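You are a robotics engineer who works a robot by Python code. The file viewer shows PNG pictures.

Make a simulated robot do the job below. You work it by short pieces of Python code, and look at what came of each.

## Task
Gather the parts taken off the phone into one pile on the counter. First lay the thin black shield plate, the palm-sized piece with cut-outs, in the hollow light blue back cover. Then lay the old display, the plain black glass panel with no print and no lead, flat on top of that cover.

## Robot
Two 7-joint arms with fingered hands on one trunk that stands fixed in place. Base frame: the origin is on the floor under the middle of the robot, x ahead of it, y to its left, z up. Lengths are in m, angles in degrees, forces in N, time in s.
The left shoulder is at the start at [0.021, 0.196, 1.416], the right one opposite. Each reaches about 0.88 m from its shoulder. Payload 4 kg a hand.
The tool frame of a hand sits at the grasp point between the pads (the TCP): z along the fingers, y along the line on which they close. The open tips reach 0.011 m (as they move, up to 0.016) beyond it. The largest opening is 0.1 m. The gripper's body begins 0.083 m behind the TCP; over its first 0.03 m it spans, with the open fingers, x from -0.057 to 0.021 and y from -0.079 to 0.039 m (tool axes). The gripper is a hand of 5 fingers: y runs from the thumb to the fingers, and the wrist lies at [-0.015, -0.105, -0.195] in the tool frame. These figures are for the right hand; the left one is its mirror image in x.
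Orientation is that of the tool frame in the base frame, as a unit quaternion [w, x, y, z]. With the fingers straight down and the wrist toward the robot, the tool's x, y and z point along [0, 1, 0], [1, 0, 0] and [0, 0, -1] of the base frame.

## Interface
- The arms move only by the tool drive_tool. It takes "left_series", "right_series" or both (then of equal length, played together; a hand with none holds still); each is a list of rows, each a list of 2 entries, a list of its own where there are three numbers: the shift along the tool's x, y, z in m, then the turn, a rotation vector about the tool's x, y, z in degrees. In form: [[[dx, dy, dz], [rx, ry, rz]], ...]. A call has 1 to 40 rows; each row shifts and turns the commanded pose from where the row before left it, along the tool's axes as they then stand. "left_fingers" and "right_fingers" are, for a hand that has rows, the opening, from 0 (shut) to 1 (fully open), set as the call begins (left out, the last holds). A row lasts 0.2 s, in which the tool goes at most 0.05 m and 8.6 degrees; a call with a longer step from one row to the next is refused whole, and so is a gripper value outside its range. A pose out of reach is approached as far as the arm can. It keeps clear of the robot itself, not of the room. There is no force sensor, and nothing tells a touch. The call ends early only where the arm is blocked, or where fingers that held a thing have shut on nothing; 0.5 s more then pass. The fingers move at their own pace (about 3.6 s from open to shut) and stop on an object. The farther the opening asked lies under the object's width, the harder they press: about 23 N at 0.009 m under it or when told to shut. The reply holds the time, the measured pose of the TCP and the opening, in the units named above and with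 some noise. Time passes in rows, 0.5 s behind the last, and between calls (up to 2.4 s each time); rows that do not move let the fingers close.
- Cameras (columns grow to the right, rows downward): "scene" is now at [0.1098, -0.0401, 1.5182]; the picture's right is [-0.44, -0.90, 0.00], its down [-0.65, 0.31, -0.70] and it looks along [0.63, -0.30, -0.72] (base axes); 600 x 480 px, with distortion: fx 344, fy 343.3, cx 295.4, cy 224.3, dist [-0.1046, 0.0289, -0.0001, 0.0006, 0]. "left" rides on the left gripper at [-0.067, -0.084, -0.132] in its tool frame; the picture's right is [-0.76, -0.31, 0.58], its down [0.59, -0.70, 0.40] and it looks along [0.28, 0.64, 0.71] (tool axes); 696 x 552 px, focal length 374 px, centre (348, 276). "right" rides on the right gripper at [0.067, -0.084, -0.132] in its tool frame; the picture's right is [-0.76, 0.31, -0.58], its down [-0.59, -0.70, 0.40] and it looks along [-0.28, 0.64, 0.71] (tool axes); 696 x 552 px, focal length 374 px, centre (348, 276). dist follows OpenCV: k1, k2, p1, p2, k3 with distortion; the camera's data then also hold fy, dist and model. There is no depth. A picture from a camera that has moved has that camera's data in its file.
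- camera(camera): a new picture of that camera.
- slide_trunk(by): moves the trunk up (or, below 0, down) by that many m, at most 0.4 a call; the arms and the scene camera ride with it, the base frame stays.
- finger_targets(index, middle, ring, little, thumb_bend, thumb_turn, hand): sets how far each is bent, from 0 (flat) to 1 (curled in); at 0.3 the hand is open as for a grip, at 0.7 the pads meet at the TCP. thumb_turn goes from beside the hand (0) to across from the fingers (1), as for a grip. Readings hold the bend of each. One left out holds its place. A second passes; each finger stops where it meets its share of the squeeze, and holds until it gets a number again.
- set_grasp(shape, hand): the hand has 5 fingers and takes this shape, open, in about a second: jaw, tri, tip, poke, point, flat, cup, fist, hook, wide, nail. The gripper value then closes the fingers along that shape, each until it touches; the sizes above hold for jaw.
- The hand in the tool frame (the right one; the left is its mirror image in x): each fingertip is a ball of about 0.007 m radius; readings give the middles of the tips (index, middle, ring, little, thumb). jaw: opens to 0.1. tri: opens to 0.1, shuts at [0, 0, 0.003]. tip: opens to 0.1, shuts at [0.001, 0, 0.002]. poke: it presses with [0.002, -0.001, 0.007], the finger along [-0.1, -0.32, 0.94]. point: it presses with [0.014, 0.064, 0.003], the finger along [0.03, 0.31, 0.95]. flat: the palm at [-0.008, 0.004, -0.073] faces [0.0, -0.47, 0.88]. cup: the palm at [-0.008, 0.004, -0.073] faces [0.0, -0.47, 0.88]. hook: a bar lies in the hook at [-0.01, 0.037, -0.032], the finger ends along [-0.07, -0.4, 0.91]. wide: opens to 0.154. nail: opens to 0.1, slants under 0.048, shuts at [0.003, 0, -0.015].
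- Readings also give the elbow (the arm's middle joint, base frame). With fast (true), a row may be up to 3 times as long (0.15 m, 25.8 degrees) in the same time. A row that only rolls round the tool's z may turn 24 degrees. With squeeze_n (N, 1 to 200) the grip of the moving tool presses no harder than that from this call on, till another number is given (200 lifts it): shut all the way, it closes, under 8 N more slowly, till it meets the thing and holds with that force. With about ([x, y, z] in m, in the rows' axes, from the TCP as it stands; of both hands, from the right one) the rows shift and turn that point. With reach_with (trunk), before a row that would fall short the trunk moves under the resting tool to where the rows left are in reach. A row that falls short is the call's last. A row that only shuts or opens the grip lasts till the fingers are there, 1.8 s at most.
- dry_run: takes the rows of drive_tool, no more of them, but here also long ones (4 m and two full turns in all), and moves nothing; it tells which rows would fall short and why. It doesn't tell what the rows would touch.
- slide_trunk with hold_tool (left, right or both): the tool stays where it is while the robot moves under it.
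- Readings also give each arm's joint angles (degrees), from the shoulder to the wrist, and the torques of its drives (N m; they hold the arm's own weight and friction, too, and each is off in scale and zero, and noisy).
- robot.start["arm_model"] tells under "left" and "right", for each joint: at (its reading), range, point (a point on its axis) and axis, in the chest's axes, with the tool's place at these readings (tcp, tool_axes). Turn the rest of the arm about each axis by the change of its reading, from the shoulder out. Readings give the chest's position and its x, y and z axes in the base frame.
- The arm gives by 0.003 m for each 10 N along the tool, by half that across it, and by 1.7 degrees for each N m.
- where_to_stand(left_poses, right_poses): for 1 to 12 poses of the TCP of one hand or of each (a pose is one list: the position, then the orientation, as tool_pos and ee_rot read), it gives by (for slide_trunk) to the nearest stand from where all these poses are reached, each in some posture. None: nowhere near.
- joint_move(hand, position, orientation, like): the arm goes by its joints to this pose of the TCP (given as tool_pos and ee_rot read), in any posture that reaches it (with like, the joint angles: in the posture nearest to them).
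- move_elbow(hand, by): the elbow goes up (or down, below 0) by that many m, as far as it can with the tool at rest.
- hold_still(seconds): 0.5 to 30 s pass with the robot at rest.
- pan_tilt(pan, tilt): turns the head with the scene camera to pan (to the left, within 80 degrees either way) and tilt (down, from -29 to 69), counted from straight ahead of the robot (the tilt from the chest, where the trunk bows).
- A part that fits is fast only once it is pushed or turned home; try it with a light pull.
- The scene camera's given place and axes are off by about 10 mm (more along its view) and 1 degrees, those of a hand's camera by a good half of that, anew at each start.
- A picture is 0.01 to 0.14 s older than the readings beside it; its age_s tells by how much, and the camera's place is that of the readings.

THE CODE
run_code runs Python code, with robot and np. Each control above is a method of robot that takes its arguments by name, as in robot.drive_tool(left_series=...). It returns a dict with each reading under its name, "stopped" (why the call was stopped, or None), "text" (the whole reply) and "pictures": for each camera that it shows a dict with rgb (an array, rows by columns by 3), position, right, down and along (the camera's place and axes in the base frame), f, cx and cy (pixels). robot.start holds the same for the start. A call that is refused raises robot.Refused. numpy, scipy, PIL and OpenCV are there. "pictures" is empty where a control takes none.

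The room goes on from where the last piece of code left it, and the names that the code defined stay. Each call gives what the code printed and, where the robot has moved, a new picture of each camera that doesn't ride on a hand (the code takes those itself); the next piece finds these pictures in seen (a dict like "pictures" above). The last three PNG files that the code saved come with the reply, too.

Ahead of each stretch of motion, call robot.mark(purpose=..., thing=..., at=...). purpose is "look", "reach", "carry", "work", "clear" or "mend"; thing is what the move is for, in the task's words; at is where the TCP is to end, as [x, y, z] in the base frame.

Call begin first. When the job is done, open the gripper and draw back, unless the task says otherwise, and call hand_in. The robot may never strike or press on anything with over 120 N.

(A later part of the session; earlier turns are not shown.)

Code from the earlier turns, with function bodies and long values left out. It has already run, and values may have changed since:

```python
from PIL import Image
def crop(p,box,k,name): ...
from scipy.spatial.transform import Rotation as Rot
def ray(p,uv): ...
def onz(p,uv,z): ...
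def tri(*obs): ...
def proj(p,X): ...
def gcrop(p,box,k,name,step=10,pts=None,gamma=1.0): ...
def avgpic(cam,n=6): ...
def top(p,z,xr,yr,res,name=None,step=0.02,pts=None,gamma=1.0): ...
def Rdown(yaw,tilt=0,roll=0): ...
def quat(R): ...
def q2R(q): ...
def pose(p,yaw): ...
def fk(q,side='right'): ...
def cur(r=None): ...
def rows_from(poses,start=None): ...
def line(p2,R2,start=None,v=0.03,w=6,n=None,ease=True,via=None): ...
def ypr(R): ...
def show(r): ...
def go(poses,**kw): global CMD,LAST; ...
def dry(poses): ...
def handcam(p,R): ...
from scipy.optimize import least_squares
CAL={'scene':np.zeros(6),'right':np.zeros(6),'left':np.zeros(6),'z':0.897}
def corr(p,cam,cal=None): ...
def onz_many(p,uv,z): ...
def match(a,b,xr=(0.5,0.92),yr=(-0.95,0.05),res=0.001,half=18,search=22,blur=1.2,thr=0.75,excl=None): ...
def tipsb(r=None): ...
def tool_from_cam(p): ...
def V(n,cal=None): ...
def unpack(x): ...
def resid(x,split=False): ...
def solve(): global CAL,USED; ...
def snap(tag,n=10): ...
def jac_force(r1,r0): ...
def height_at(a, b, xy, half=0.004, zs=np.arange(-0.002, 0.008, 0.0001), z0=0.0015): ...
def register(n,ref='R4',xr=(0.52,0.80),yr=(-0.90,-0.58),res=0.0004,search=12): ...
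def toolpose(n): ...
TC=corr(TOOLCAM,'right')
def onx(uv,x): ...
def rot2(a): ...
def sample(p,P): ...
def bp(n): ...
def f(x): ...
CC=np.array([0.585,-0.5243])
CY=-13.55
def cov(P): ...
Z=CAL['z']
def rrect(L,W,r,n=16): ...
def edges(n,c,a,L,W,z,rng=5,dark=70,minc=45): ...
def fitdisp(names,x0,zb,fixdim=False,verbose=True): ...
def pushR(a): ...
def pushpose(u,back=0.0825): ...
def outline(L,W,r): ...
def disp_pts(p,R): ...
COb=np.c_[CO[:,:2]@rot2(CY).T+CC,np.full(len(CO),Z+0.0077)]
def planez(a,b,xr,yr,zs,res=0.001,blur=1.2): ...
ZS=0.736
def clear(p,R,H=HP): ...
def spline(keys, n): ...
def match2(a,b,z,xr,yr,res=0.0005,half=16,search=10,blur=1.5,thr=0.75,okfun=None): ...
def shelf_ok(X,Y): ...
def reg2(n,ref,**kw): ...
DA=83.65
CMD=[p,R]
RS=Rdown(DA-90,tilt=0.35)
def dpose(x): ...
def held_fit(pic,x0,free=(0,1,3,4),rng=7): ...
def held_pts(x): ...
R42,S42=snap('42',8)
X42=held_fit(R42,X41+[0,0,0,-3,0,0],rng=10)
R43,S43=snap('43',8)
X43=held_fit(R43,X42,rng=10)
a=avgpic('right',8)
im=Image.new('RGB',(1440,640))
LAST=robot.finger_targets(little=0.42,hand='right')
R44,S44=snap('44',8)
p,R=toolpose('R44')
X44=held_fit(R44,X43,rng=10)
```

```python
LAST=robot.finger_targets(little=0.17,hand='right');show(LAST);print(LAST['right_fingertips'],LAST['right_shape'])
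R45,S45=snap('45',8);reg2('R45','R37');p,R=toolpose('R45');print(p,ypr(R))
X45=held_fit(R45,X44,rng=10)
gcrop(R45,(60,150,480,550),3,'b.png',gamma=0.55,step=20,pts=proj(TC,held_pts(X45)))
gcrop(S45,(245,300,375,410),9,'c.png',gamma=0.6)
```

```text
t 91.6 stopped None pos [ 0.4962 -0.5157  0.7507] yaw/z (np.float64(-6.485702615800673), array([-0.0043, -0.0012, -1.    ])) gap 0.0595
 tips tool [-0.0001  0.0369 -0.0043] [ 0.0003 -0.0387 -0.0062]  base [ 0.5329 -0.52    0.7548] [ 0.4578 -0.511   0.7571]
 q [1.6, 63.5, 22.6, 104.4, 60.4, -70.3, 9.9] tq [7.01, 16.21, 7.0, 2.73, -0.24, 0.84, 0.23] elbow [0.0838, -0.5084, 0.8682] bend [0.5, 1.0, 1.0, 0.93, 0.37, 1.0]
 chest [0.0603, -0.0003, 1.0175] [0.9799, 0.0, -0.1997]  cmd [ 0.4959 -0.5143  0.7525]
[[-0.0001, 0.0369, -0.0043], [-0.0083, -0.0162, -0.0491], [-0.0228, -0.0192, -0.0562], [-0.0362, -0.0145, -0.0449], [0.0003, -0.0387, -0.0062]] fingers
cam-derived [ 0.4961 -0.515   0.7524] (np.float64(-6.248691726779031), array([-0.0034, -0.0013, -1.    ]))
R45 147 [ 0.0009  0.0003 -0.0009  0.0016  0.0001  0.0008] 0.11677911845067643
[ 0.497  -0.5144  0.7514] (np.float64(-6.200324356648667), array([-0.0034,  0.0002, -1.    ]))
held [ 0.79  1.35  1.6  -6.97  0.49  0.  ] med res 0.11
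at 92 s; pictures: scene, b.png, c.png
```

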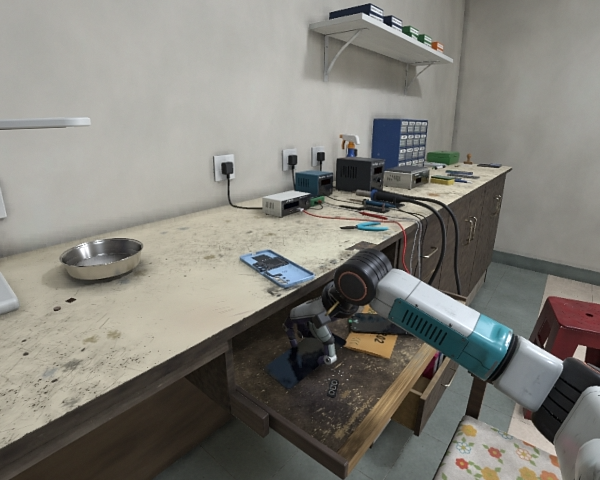

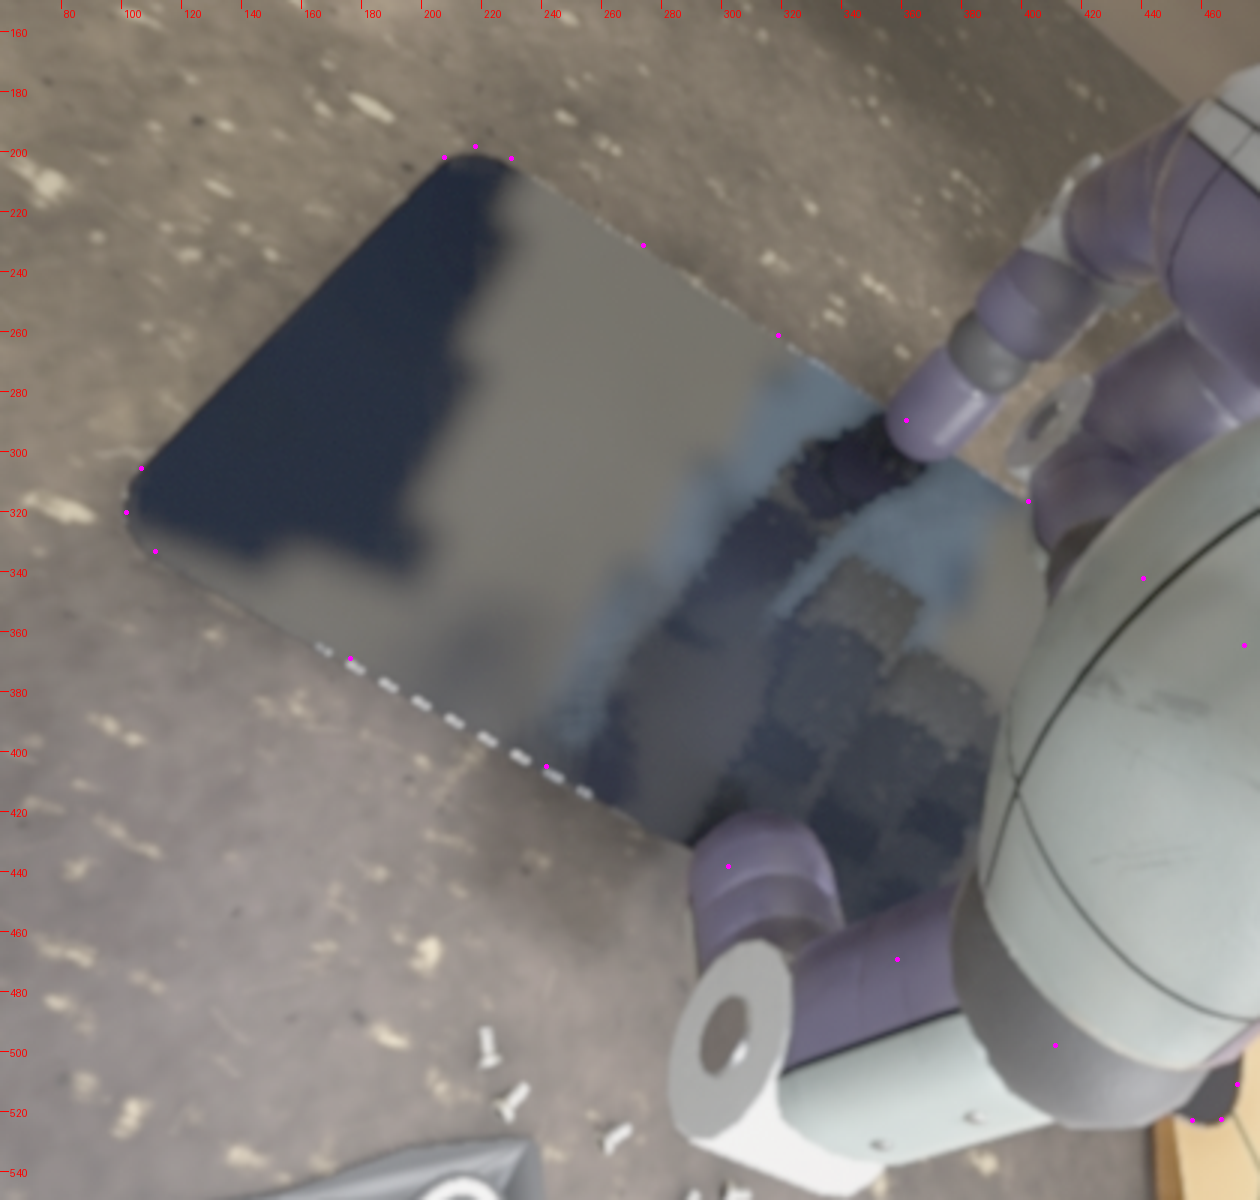

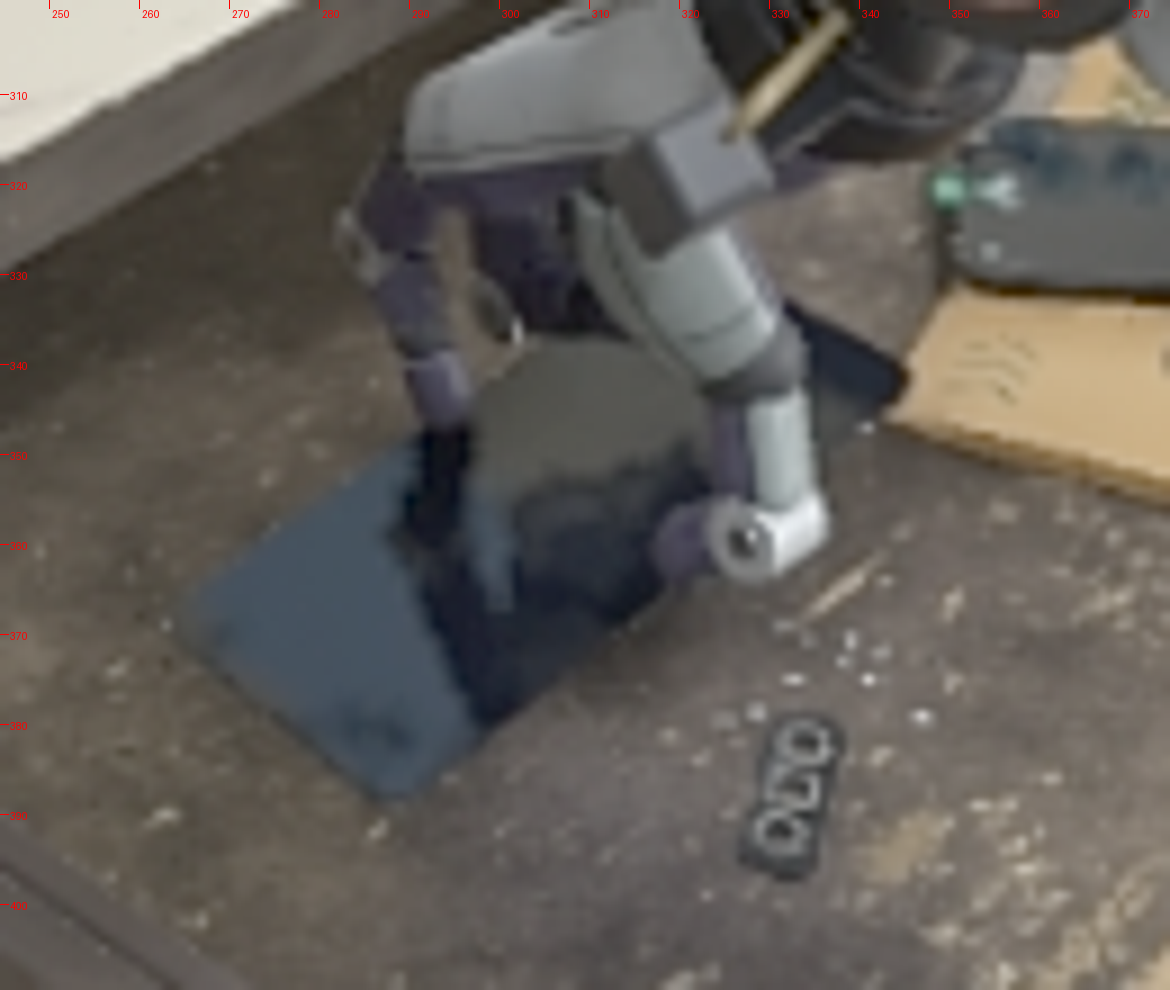

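```python
LAST=robot.finger_targets(little=0.68,hand='right');print(LAST['time_s'],LAST['right_bend'],LAST['right_fingertips'][3])
LAST=robot.hold_still(seconds=2);print(LAST['time_s'],LAST['right_bend'],LAST['right_fingertips'][3])
R46,S46=snap('46',8);reg2('R46','R37');p,R=toolpose('R46');print(p,ypr(R))
X46=held_fit(R46,X45,rng=10)
gcrop(R46,(60,150,480,550),3,'b.png',gamma=0.55,step=20,pts=proj(TC,held_pts(X46)))
```

```text
92.5 [0.5, 1.0, 1.0, 0.91, 0.37, 1.0] [-0.0341, -0.0142, -0.041]
94.5 [0.5, 1.0, 1.0, 0.91, 0.37, 1.0] [-0.0342, -0.0139, -0.0399]
cam-derived [ 0.4961 -0.515   0.7525] (np.float64(-6.25166096674938), array([-0.0033, -0.0014, -1.    ]))
R46 147 [ 0.0009  0.0003 -0.0009  0.0016  0.0002  0.0008] 0.10651054689223563
[ 0.497  -0.5144  0.7514] (np.float64(-6.202787318047796), array([-0.0035,  0.0002, -1.    ]))
held [ 0.78  1.32  1.6  -6.96  0.52  0.  ] med res 0.13
at 95 s; pictures: scene, b.png
```

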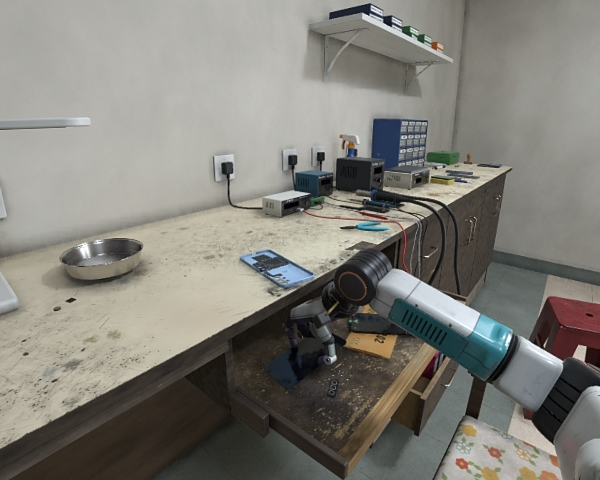

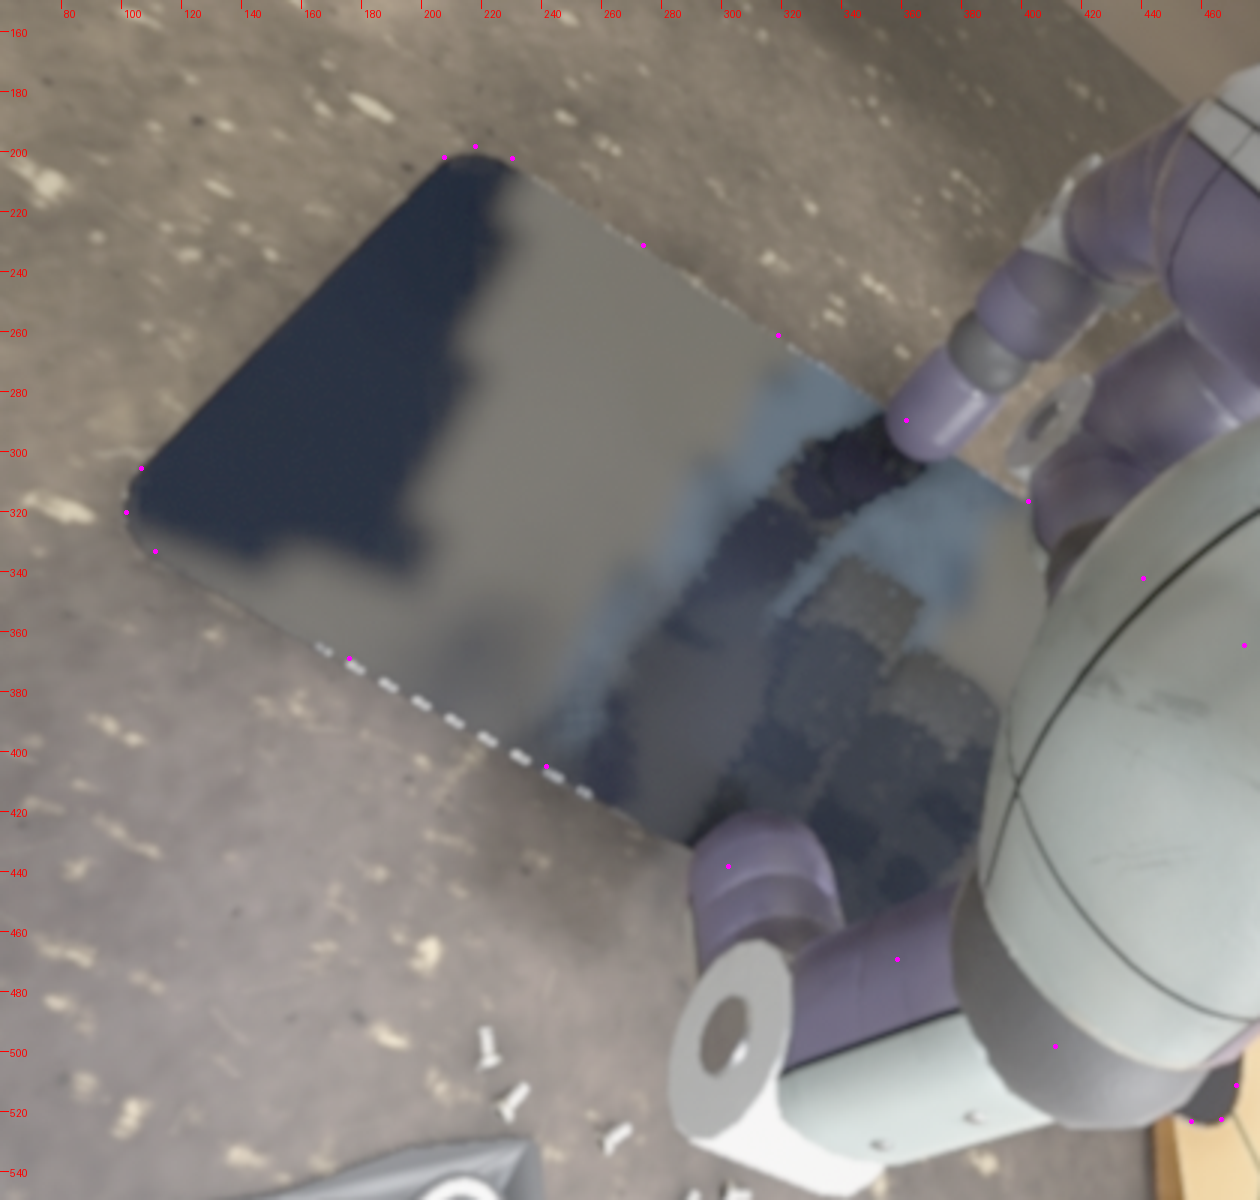

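```python
for i in range(6):
    if LAST['right_bend'][3]<=0.725 or LAST['right_fingertips'][3][2]>-0.0135: break
    LAST=robot.finger_targets(little=0.0,hand='right');print(LAST['time_s'],LAST['right_bend'],LAST['right_fingertips'][3],LAST['right_finger_gap'],LAST['stopped'])
    if abs(LAST['right_finger_gap']-0.0595)>0.002: break
R47,S47=snap('47',8);reg2('R47','R37');p,R=toolpose('R47');print(p,ypr(R))
X47=held_fit(R47,X46,rng=10)
gcrop(R47,(60,150,480,550),3,'b.png',gamma=0.55,step=20,pts=proj(TC,held_pts(X47)))
gcrop(S47,(245,300,375,410),9,'c.png',gamma=0.6)
```

```text
95.8 [0.5, 1.0, 1.0, 0.86, 0.37, 1.0] [-0.0363, -0.0094, -0.0321] 0.0595 None
97.1 [0.5, 1.0, 1.0, 0.8, 0.37, 1.0] [-0.0367, -0.0002, -0.0251] 0.0595 None
98.4 [0.5, 1.0, 1.0, 0.74, 0.37, 1.0] [-0.0394, 0.0103, -0.0198] 0.0595 None
99.7 [0.5, 1.0, 1.0, 0.64, 0.37, 1.0] [-0.0393, 0.022, -0.0163] 0.0595 None
cam-derived [ 0.4961 -0.515   0.7524] (np.float64(-6.250942432457142), array([-0.0033, -0.0013, -1.    ]))
R47 147 [ 0.0009  0.0003 -0.0009  0.0016  0.0003  0.0009] 0.11726584824463121
[ 0.497  -0.5144  0.7514] (np.float64(-6.1987807565787385), array([-0.0036,  0.0003, -1.    ]))
held [ 0.79  1.34  1.6  -6.97  0.49  0.  ] med res 0.11
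at 100 s; pictures: scene, b.png, c.png
```

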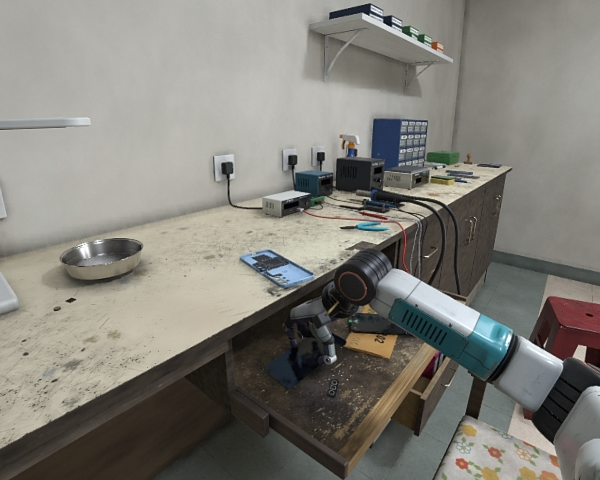

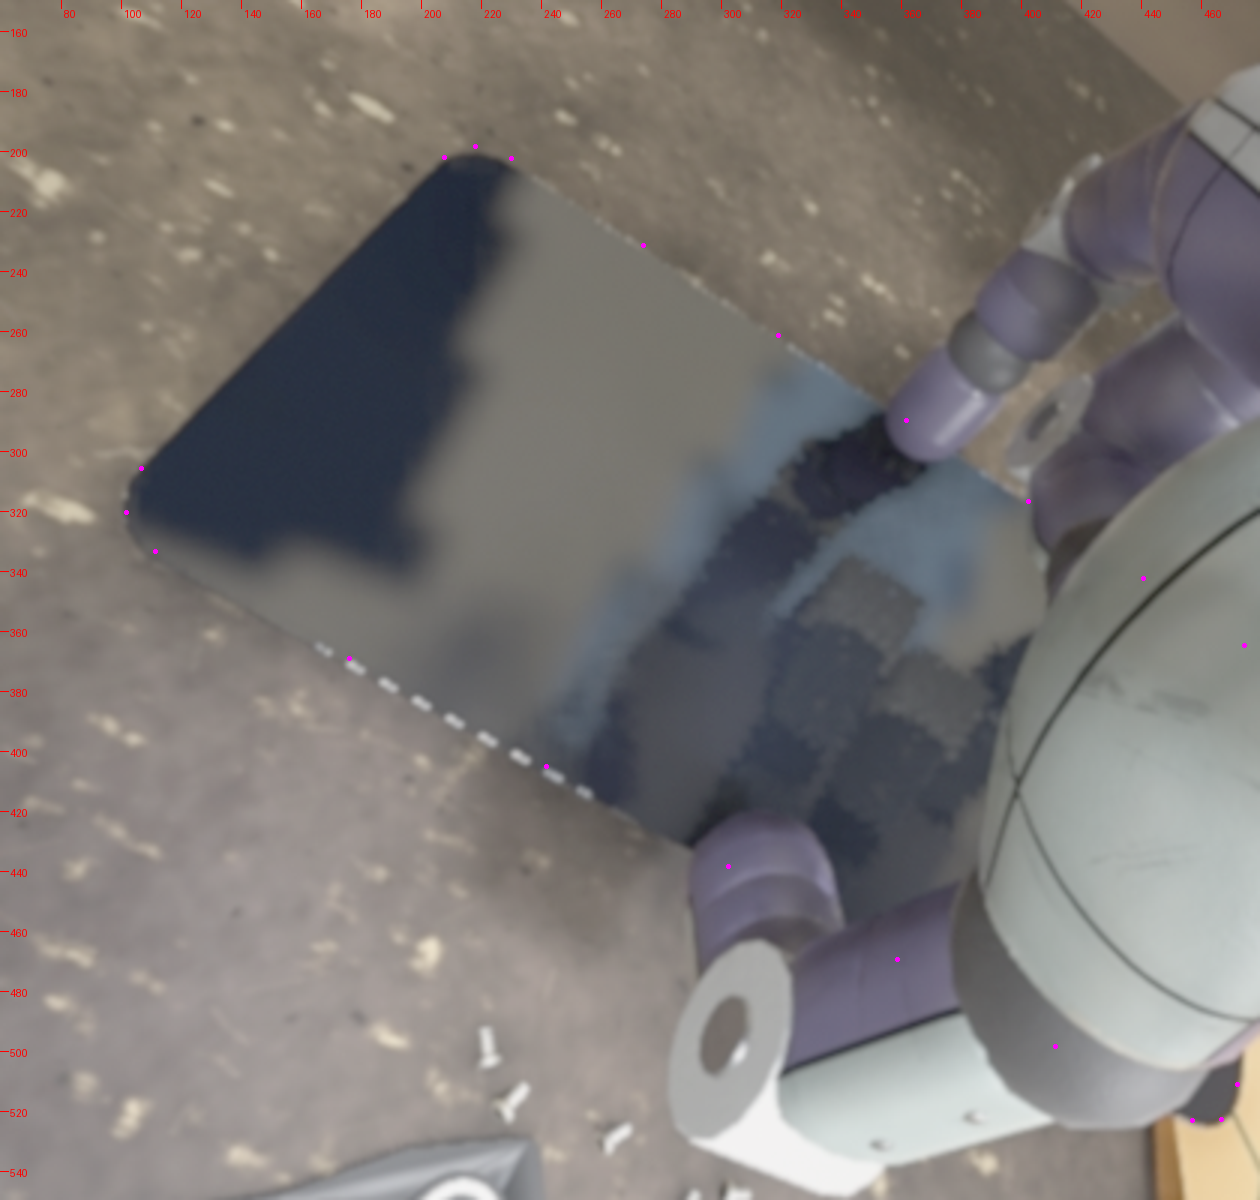

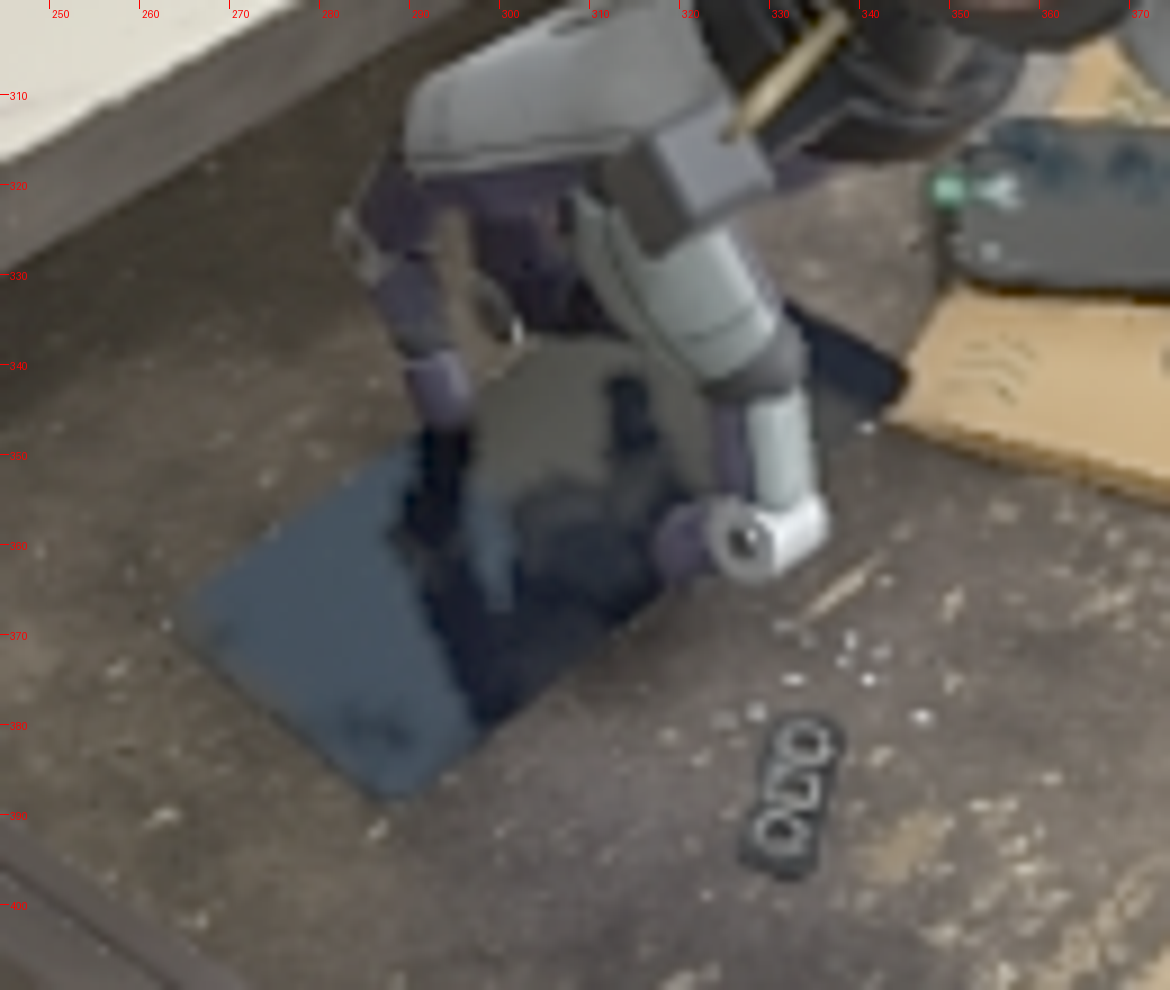

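```python
RS2=RS@Rot.from_euler('y',13,degrees=True).as_matrix()
go(line(CMD[0]+[-0.006,0,0.003],RS2,n=7))
R48,S48=snap('48',8);reg2('R48','R37');p,R=toolpose('R48');print(p,ypr(R))
X48=held_fit(R48,X47+[0,0,0,-6,0,0],rng=10)
print((p+held_pts(X48)@R.T)[[1,4,7,10],2]-ZS)
gcrop(R48,(60,150,520,550),3,'b.png',gamma=0.55,step=20,pts=proj(TC,held_pts(X48)))
gcrop(S48,(245,300,375,410),9,'c.png',gamma=0.6,pts=proj(V('S48'),p+held_pts(X48)@R.T))
```

```text
t 101.4 stopped None pos [ 0.49   -0.5162  0.7544] yaw/z (np.float64(-6.308338836278655), array([ 0.0164,  0.22  , -0.9754])) gap 0.0595
 tips tool [-0.0001  0.0369 -0.0043] [ 0.0003 -0.0387 -0.0062]  base [ 0.5266 -0.5213  0.7583] [ 0.4515 -0.513   0.7608]
 q [2.0, 60.1, 28.0, 98.3, 72.6, -71.8, 4.2] tq [6.53, 16.45, 6.78, 3.04, 0.13, 0.77, 0.19] elbow [0.0804, -0.5001, 0.8527] bend [0.5, 1.0, 1.0, 0.62, 0.37, 1.0]
 chest [0.0602, -0.0004, 1.0175] [0.9799, 0.0001, -0.1997]  cmd [ 0.4899 -0.5143  0.7555]
cam-derived [ 0.4882 -0.5149  0.7543] (np.float64(-6.112788191985101), array([ 0.0219,  0.2227, -0.9746]))
R48 141 [ 0.0023  0.0007 -0.0002 -0.001   0.0005 -0.0001] 0.08666912812783001
[ 0.4905 -0.5143  0.7541] (np.float64(-6.121155118789319), array([ 0.0215,  0.2217, -0.9749]))
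held [ 0.46  0.63  1.6  -5.98  0.64  0.  ] med res 0.31
[0.0258 0.0071 0.0075 0.0262]
at 101 s; pictures: scene, b.png, c.png
```

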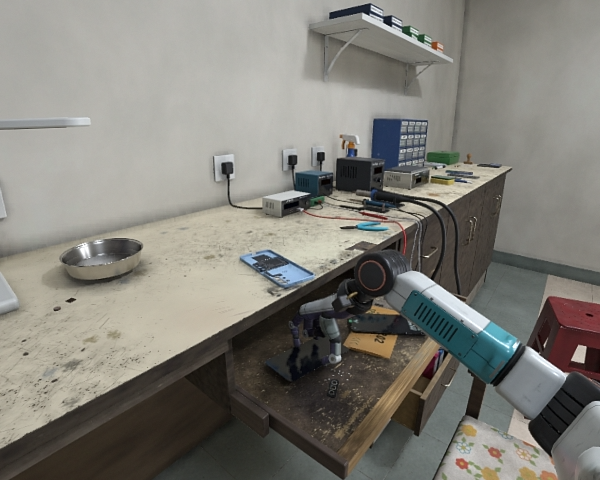

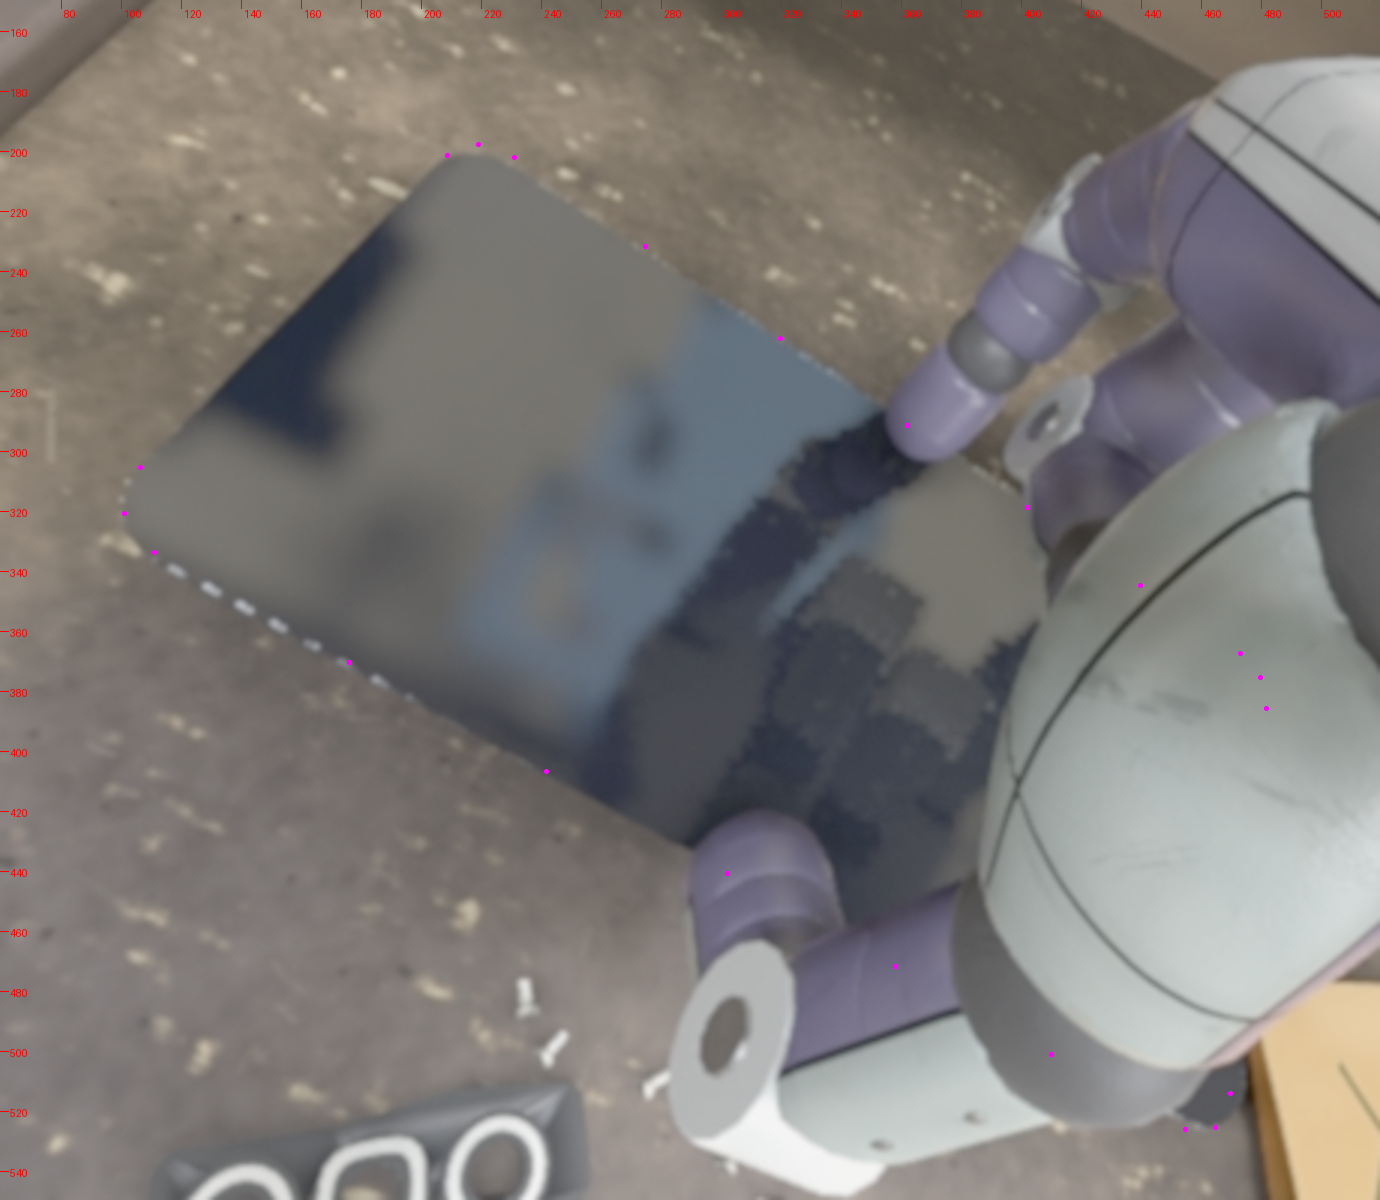

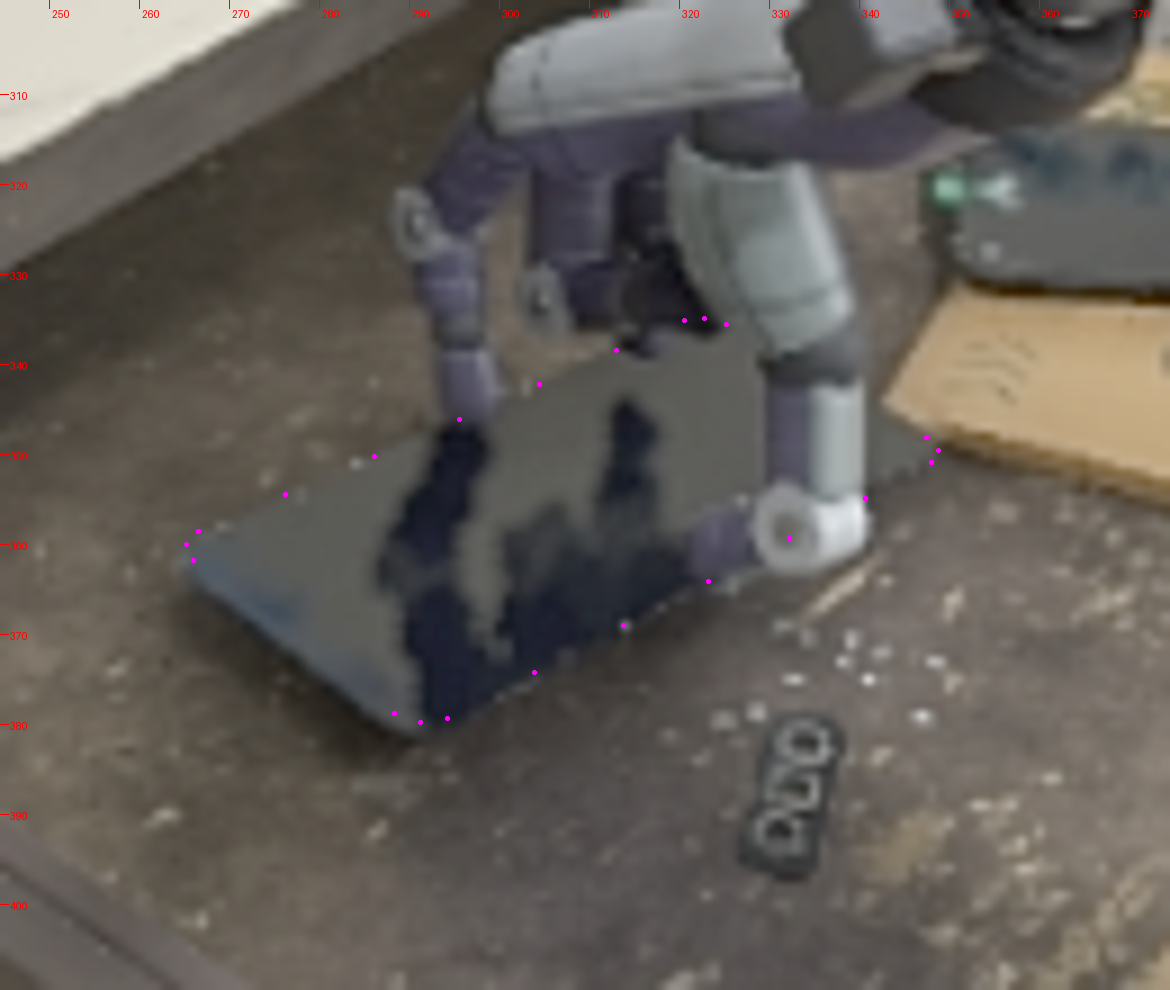

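```python
XH=X47.copy();XH[3]=-7.3
def spline2(keys,n):
    ts=[k[0] for k in keys]
    from scipy.interpolate import PchipInterpolator
    Y=np.array([list(k[1])+[k[2],k[3]] for k in keys]);cs=PchipInterpolator([-1]+ts+[ts[-1]+1],np.r_[Y[:1],Y,Y[-1:]])
    return [(cs(t)[:3],Rdown(cs(t)[3],tilt=0.35,roll=cs(t)[4])) for t in np.linspace(ts[0],ts[-1],n+1)[1:]]
YC=CY+2.0-90+XH[4]
RC=Rdown(YC,tilt=0.35,roll=7.3);TPD=np.r_[CC,0.9215]-RC@(XH[:3]/1000);print(TPD,YC)
P=spline2([(0,CMD[0],DA-90,13),(6,[0.432,-0.512,0.778],-7,7.5),(11,[0.410,-0.507,0.850],-9,7.3),(16,[0.432,-0.507,0.924],-17,7.3),(20,[0.495,-0.512,0.939],-36,7.3),(27,[0.572,-0.521,0.936],-74,7.3),(35,TPD,YC,7.3)],35)
t_,Rr=dpose(XH);g_=np.array([[s,t,0] for s in np.linspace(-.08,.08,17) for t in np.linspace(-.037,.037,9)]);HD=t_+g_@Rr.T
HP2=np.array([[x,y,z] for x in(-0.058,0.024) for y,z in[(0.046,0.003),(0.06,-0.025),(0.067,-0.045),(0.058,-0.07),(0.042,-0.095),(0.0,-0.115),(-0.04,-0.17)]]+[[0.09,-0.06,-0.12],[0.09,-0.06,-0.16]])
print('hand',[int(1000*clear(*q,H=HP2)) for q in P]);print('disp',[int(1000*clear(*q,H=HD)) for q in P])
rw=np.array(rows_from(P));print(np.linalg.norm(rw[:,0],axis=1).max(),np.linalg.norm(rw[:,1],axis=1).max())
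t=robot.dry_run(right_series=rows_from(P+[(TPD-[0,0,0.014],RC)]))['text'];print(t)
```

```text
[ 0.5843 -0.5228  0.923 ] -101.05969539261405
hand [14, 21, 21, 17, 19, 24, 25, 20, 22, 18, 19, 22, 23, 29, 26, 27, 28, 31, 27, 27, 27, 27, 26, 26, 25, 25, 24, 23, 21, 19, 17, 15, 13, 11, 11]
disp [118, 117, 116, 113, 110, 106, 98, 87, 74, 61, 50, 39, 30, 23, 19, 22, 26, 31, 34, 36, 36, 35, 35, 35, 34, 33, 33, 32, 30, 28, 26, 23, 22, 20, 20]
0.019003507972094043 5.849163454521155
every row is in reach
right fingertips at the last pose, as now bent (base frame): [[0.577, -0.56, 0.912], [0.573, -0.506, 0.955], [0.558, -0.5, 0.961], [0.538, -0.539, 0.918], [0.591, -0.487, 0.914]]
at 101 s; pictures: scene
```

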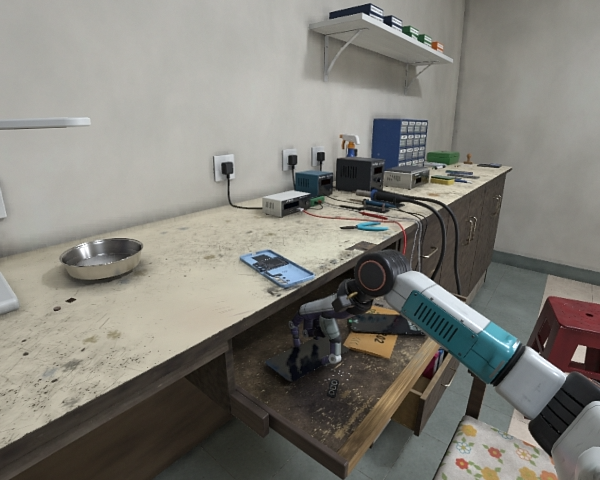

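```python
robot.mark(purpose='carry',thing='old display',at=[float(TPD[0]),float(TPD[1]),0.911])
go(P)
R49,S49=snap('49',10);register('R49',ref='R19',xr=(0.55,0.9),yr=(-0.85,-0.42),res=0.0006);p,R=toolpose('R49');print(p,ypr(R))
Image.fromarray(R49['rgb']).save('r.png')
gcrop(S49,(220,205,335,300),10,'c.png',gamma=0.7)
```

```text
t 108.7 stopped None pos [ 0.585  -0.5249  0.9225] yaw/z (np.float64(-100.79295840706301), array([ 0.1267, -0.018 , -0.9918])) gap 0.0595
 tips tool [-0.0001  0.0369 -0.0043] [ 0.0003 -0.0387 -0.0062]  base [ 0.5774 -0.5611  0.9265] [ 0.5918 -0.4868  0.9289]
 q [-33.6, 126.6, 37.0, 81.0, 81.3, -91.5, 119.3] tq [14.04, 9.99, 5.86, -3.18, -0.88, -0.21, 0.23] elbow [0.2505, -0.4601, 1.1486] bend [0.5, 1.0, 1.0, 0.62, 0.37, 1.0]
 chest [0.0606, 0.001, 1.0165] [0.9796, 0.0, -0.2011]  cmd [ 0.5843 -0.5228  0.923 ]
cam-derived [ 0.5844 -0.522   0.9226] (np.float64(-100.83797442767445), array([ 0.1252, -0.0188, -0.992 ]))
R49 42 [-0.0005 -0.0003 -0.0002  0.0002 -0.0009  0.0016] 0.27056129446941246
[ 0.5841 -0.5224  0.9223] (np.float64(-100.74482721804036), array([ 0.1261, -0.0184, -0.9918]))
at 109 s; pictures: scene, r.png, c.png
```

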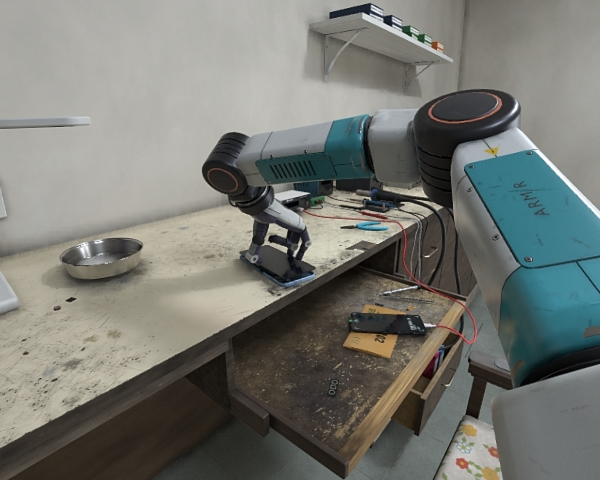

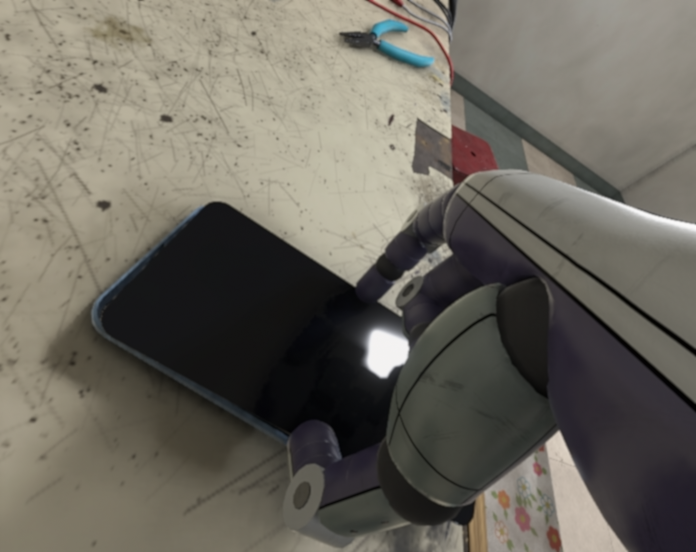

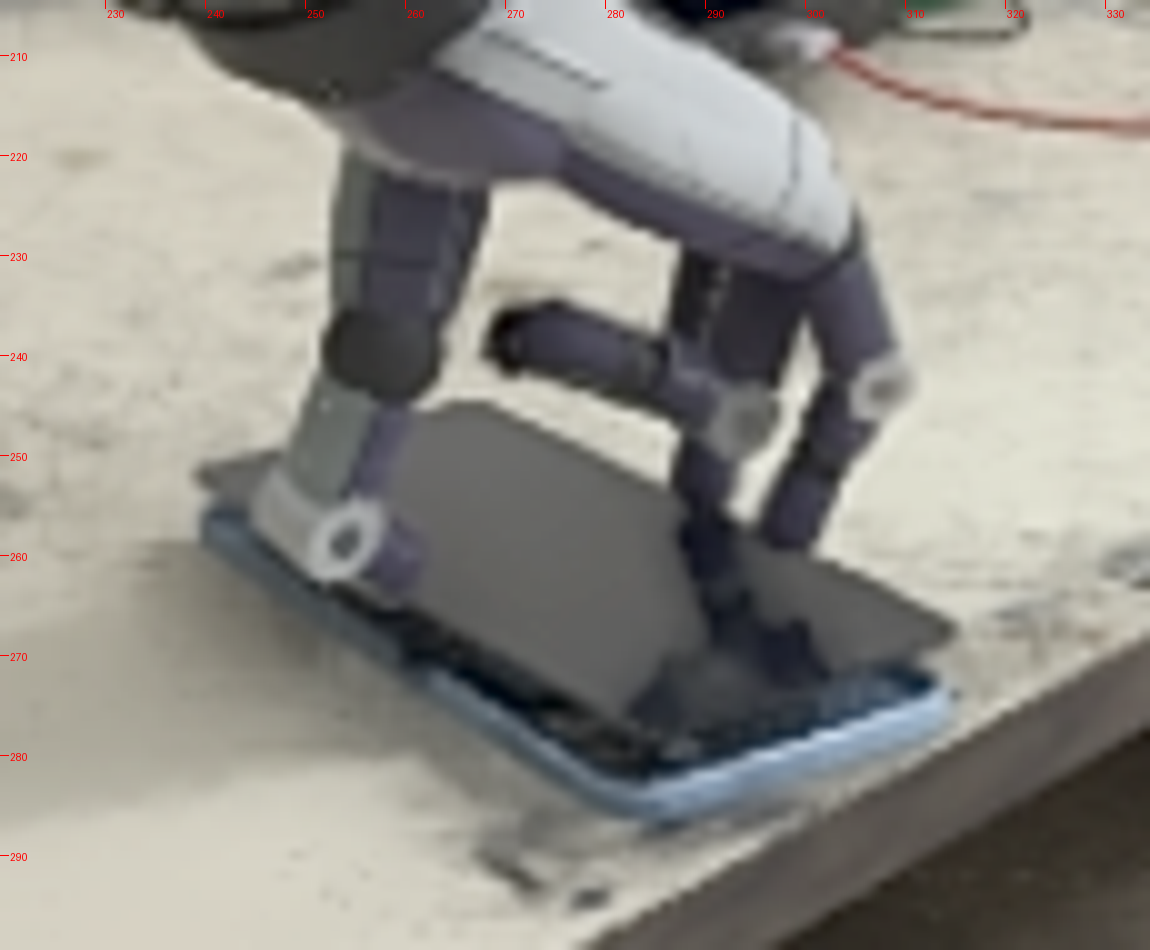

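```python
register('R49',ref='R2',xr=(0.52,0.85),yr=(-0.9,-0.55),res=0.0005);p,R=toolpose('R49');print(p,ypr(R))
def regS(n):
    m=match('R0',n,xr=(0.5,0.9),yr=(-0.5,-0.1),search=8,blur=1.6);A=onz_many(V('R0'),m[:,:2],Z)
    m2=match('R2',n,xr=(0.5,0.9),yr=(-0.95,-0.55),search=8,blur=2);A=np.r_[A,onz_many(V('R2'),m2[:,:2],Z)];m=np.r_[m,m2]
    def f(c):
        CAL['pv'][n]=c; e=((proj(V(n),A)-m[:,2:])/0.2).ravel()
        return np.r_[np.sign(e)*np.sqrt(np.log1p(e*e)),c[:3]/0.001,c[3:]/0.002]
    s=least_squares(f,np.zeros(6),x_scale=0.001);CAL['pv'][n]=s.x;print(n,len(m),s.x)
regS('S49')
X49=held_fit(R49,XH,rng=3)
gcrop(R49,(80,180,490,550),3,'b.png',gamma=0.45,step=20,pts=proj(TC,held_pts(XH)))
gcrop(S49,(220,225,335,300),12,'c.png',gamma=0.7,pts=np.r_[proj(V('S49'),p+held_pts(XH)@R.T),proj(V('S49'),COb)])
top(V('R49'),Z+0.0077,(0.55,0.69),(-0.60,-0.46),0.00014,'a.png',step=0.01,gamma=0.45,pts=COb);
Q=p+held_pts(XH)@R.T;print(cov(Q)[[1,4,7,10,16,17]],Q[[1,4,7,10],2]-Z)
```

```text
R49 92 [-0.0006 -0.0003 -0.0007 -0.0016 -0.0012  0.0012] 0.20401962932541606
[ 0.584  -0.5226  0.9219] (np.float64(-100.76708733645368), array([ 0.1264, -0.0202, -0.9918]))
S49 114 [-0.0002  0.0001  0.0002  0.0002 -0.0005 -0.0003]
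held [ 1.36  0.35  1.6  -8.45  1.07  0.  ] med res 0.29
[[ 0.079  -0.0317]
 [-0.0768 -0.0379]
 [-0.0796  0.0319]
 [ 0.0762  0.0382]
 [ 0.0012 -0.0368]
 [-0.0018  0.0371]] [0.0192 0.0191 0.0194 0.0196]
at 109 s; pictures: b.png, c.png, a.png
```

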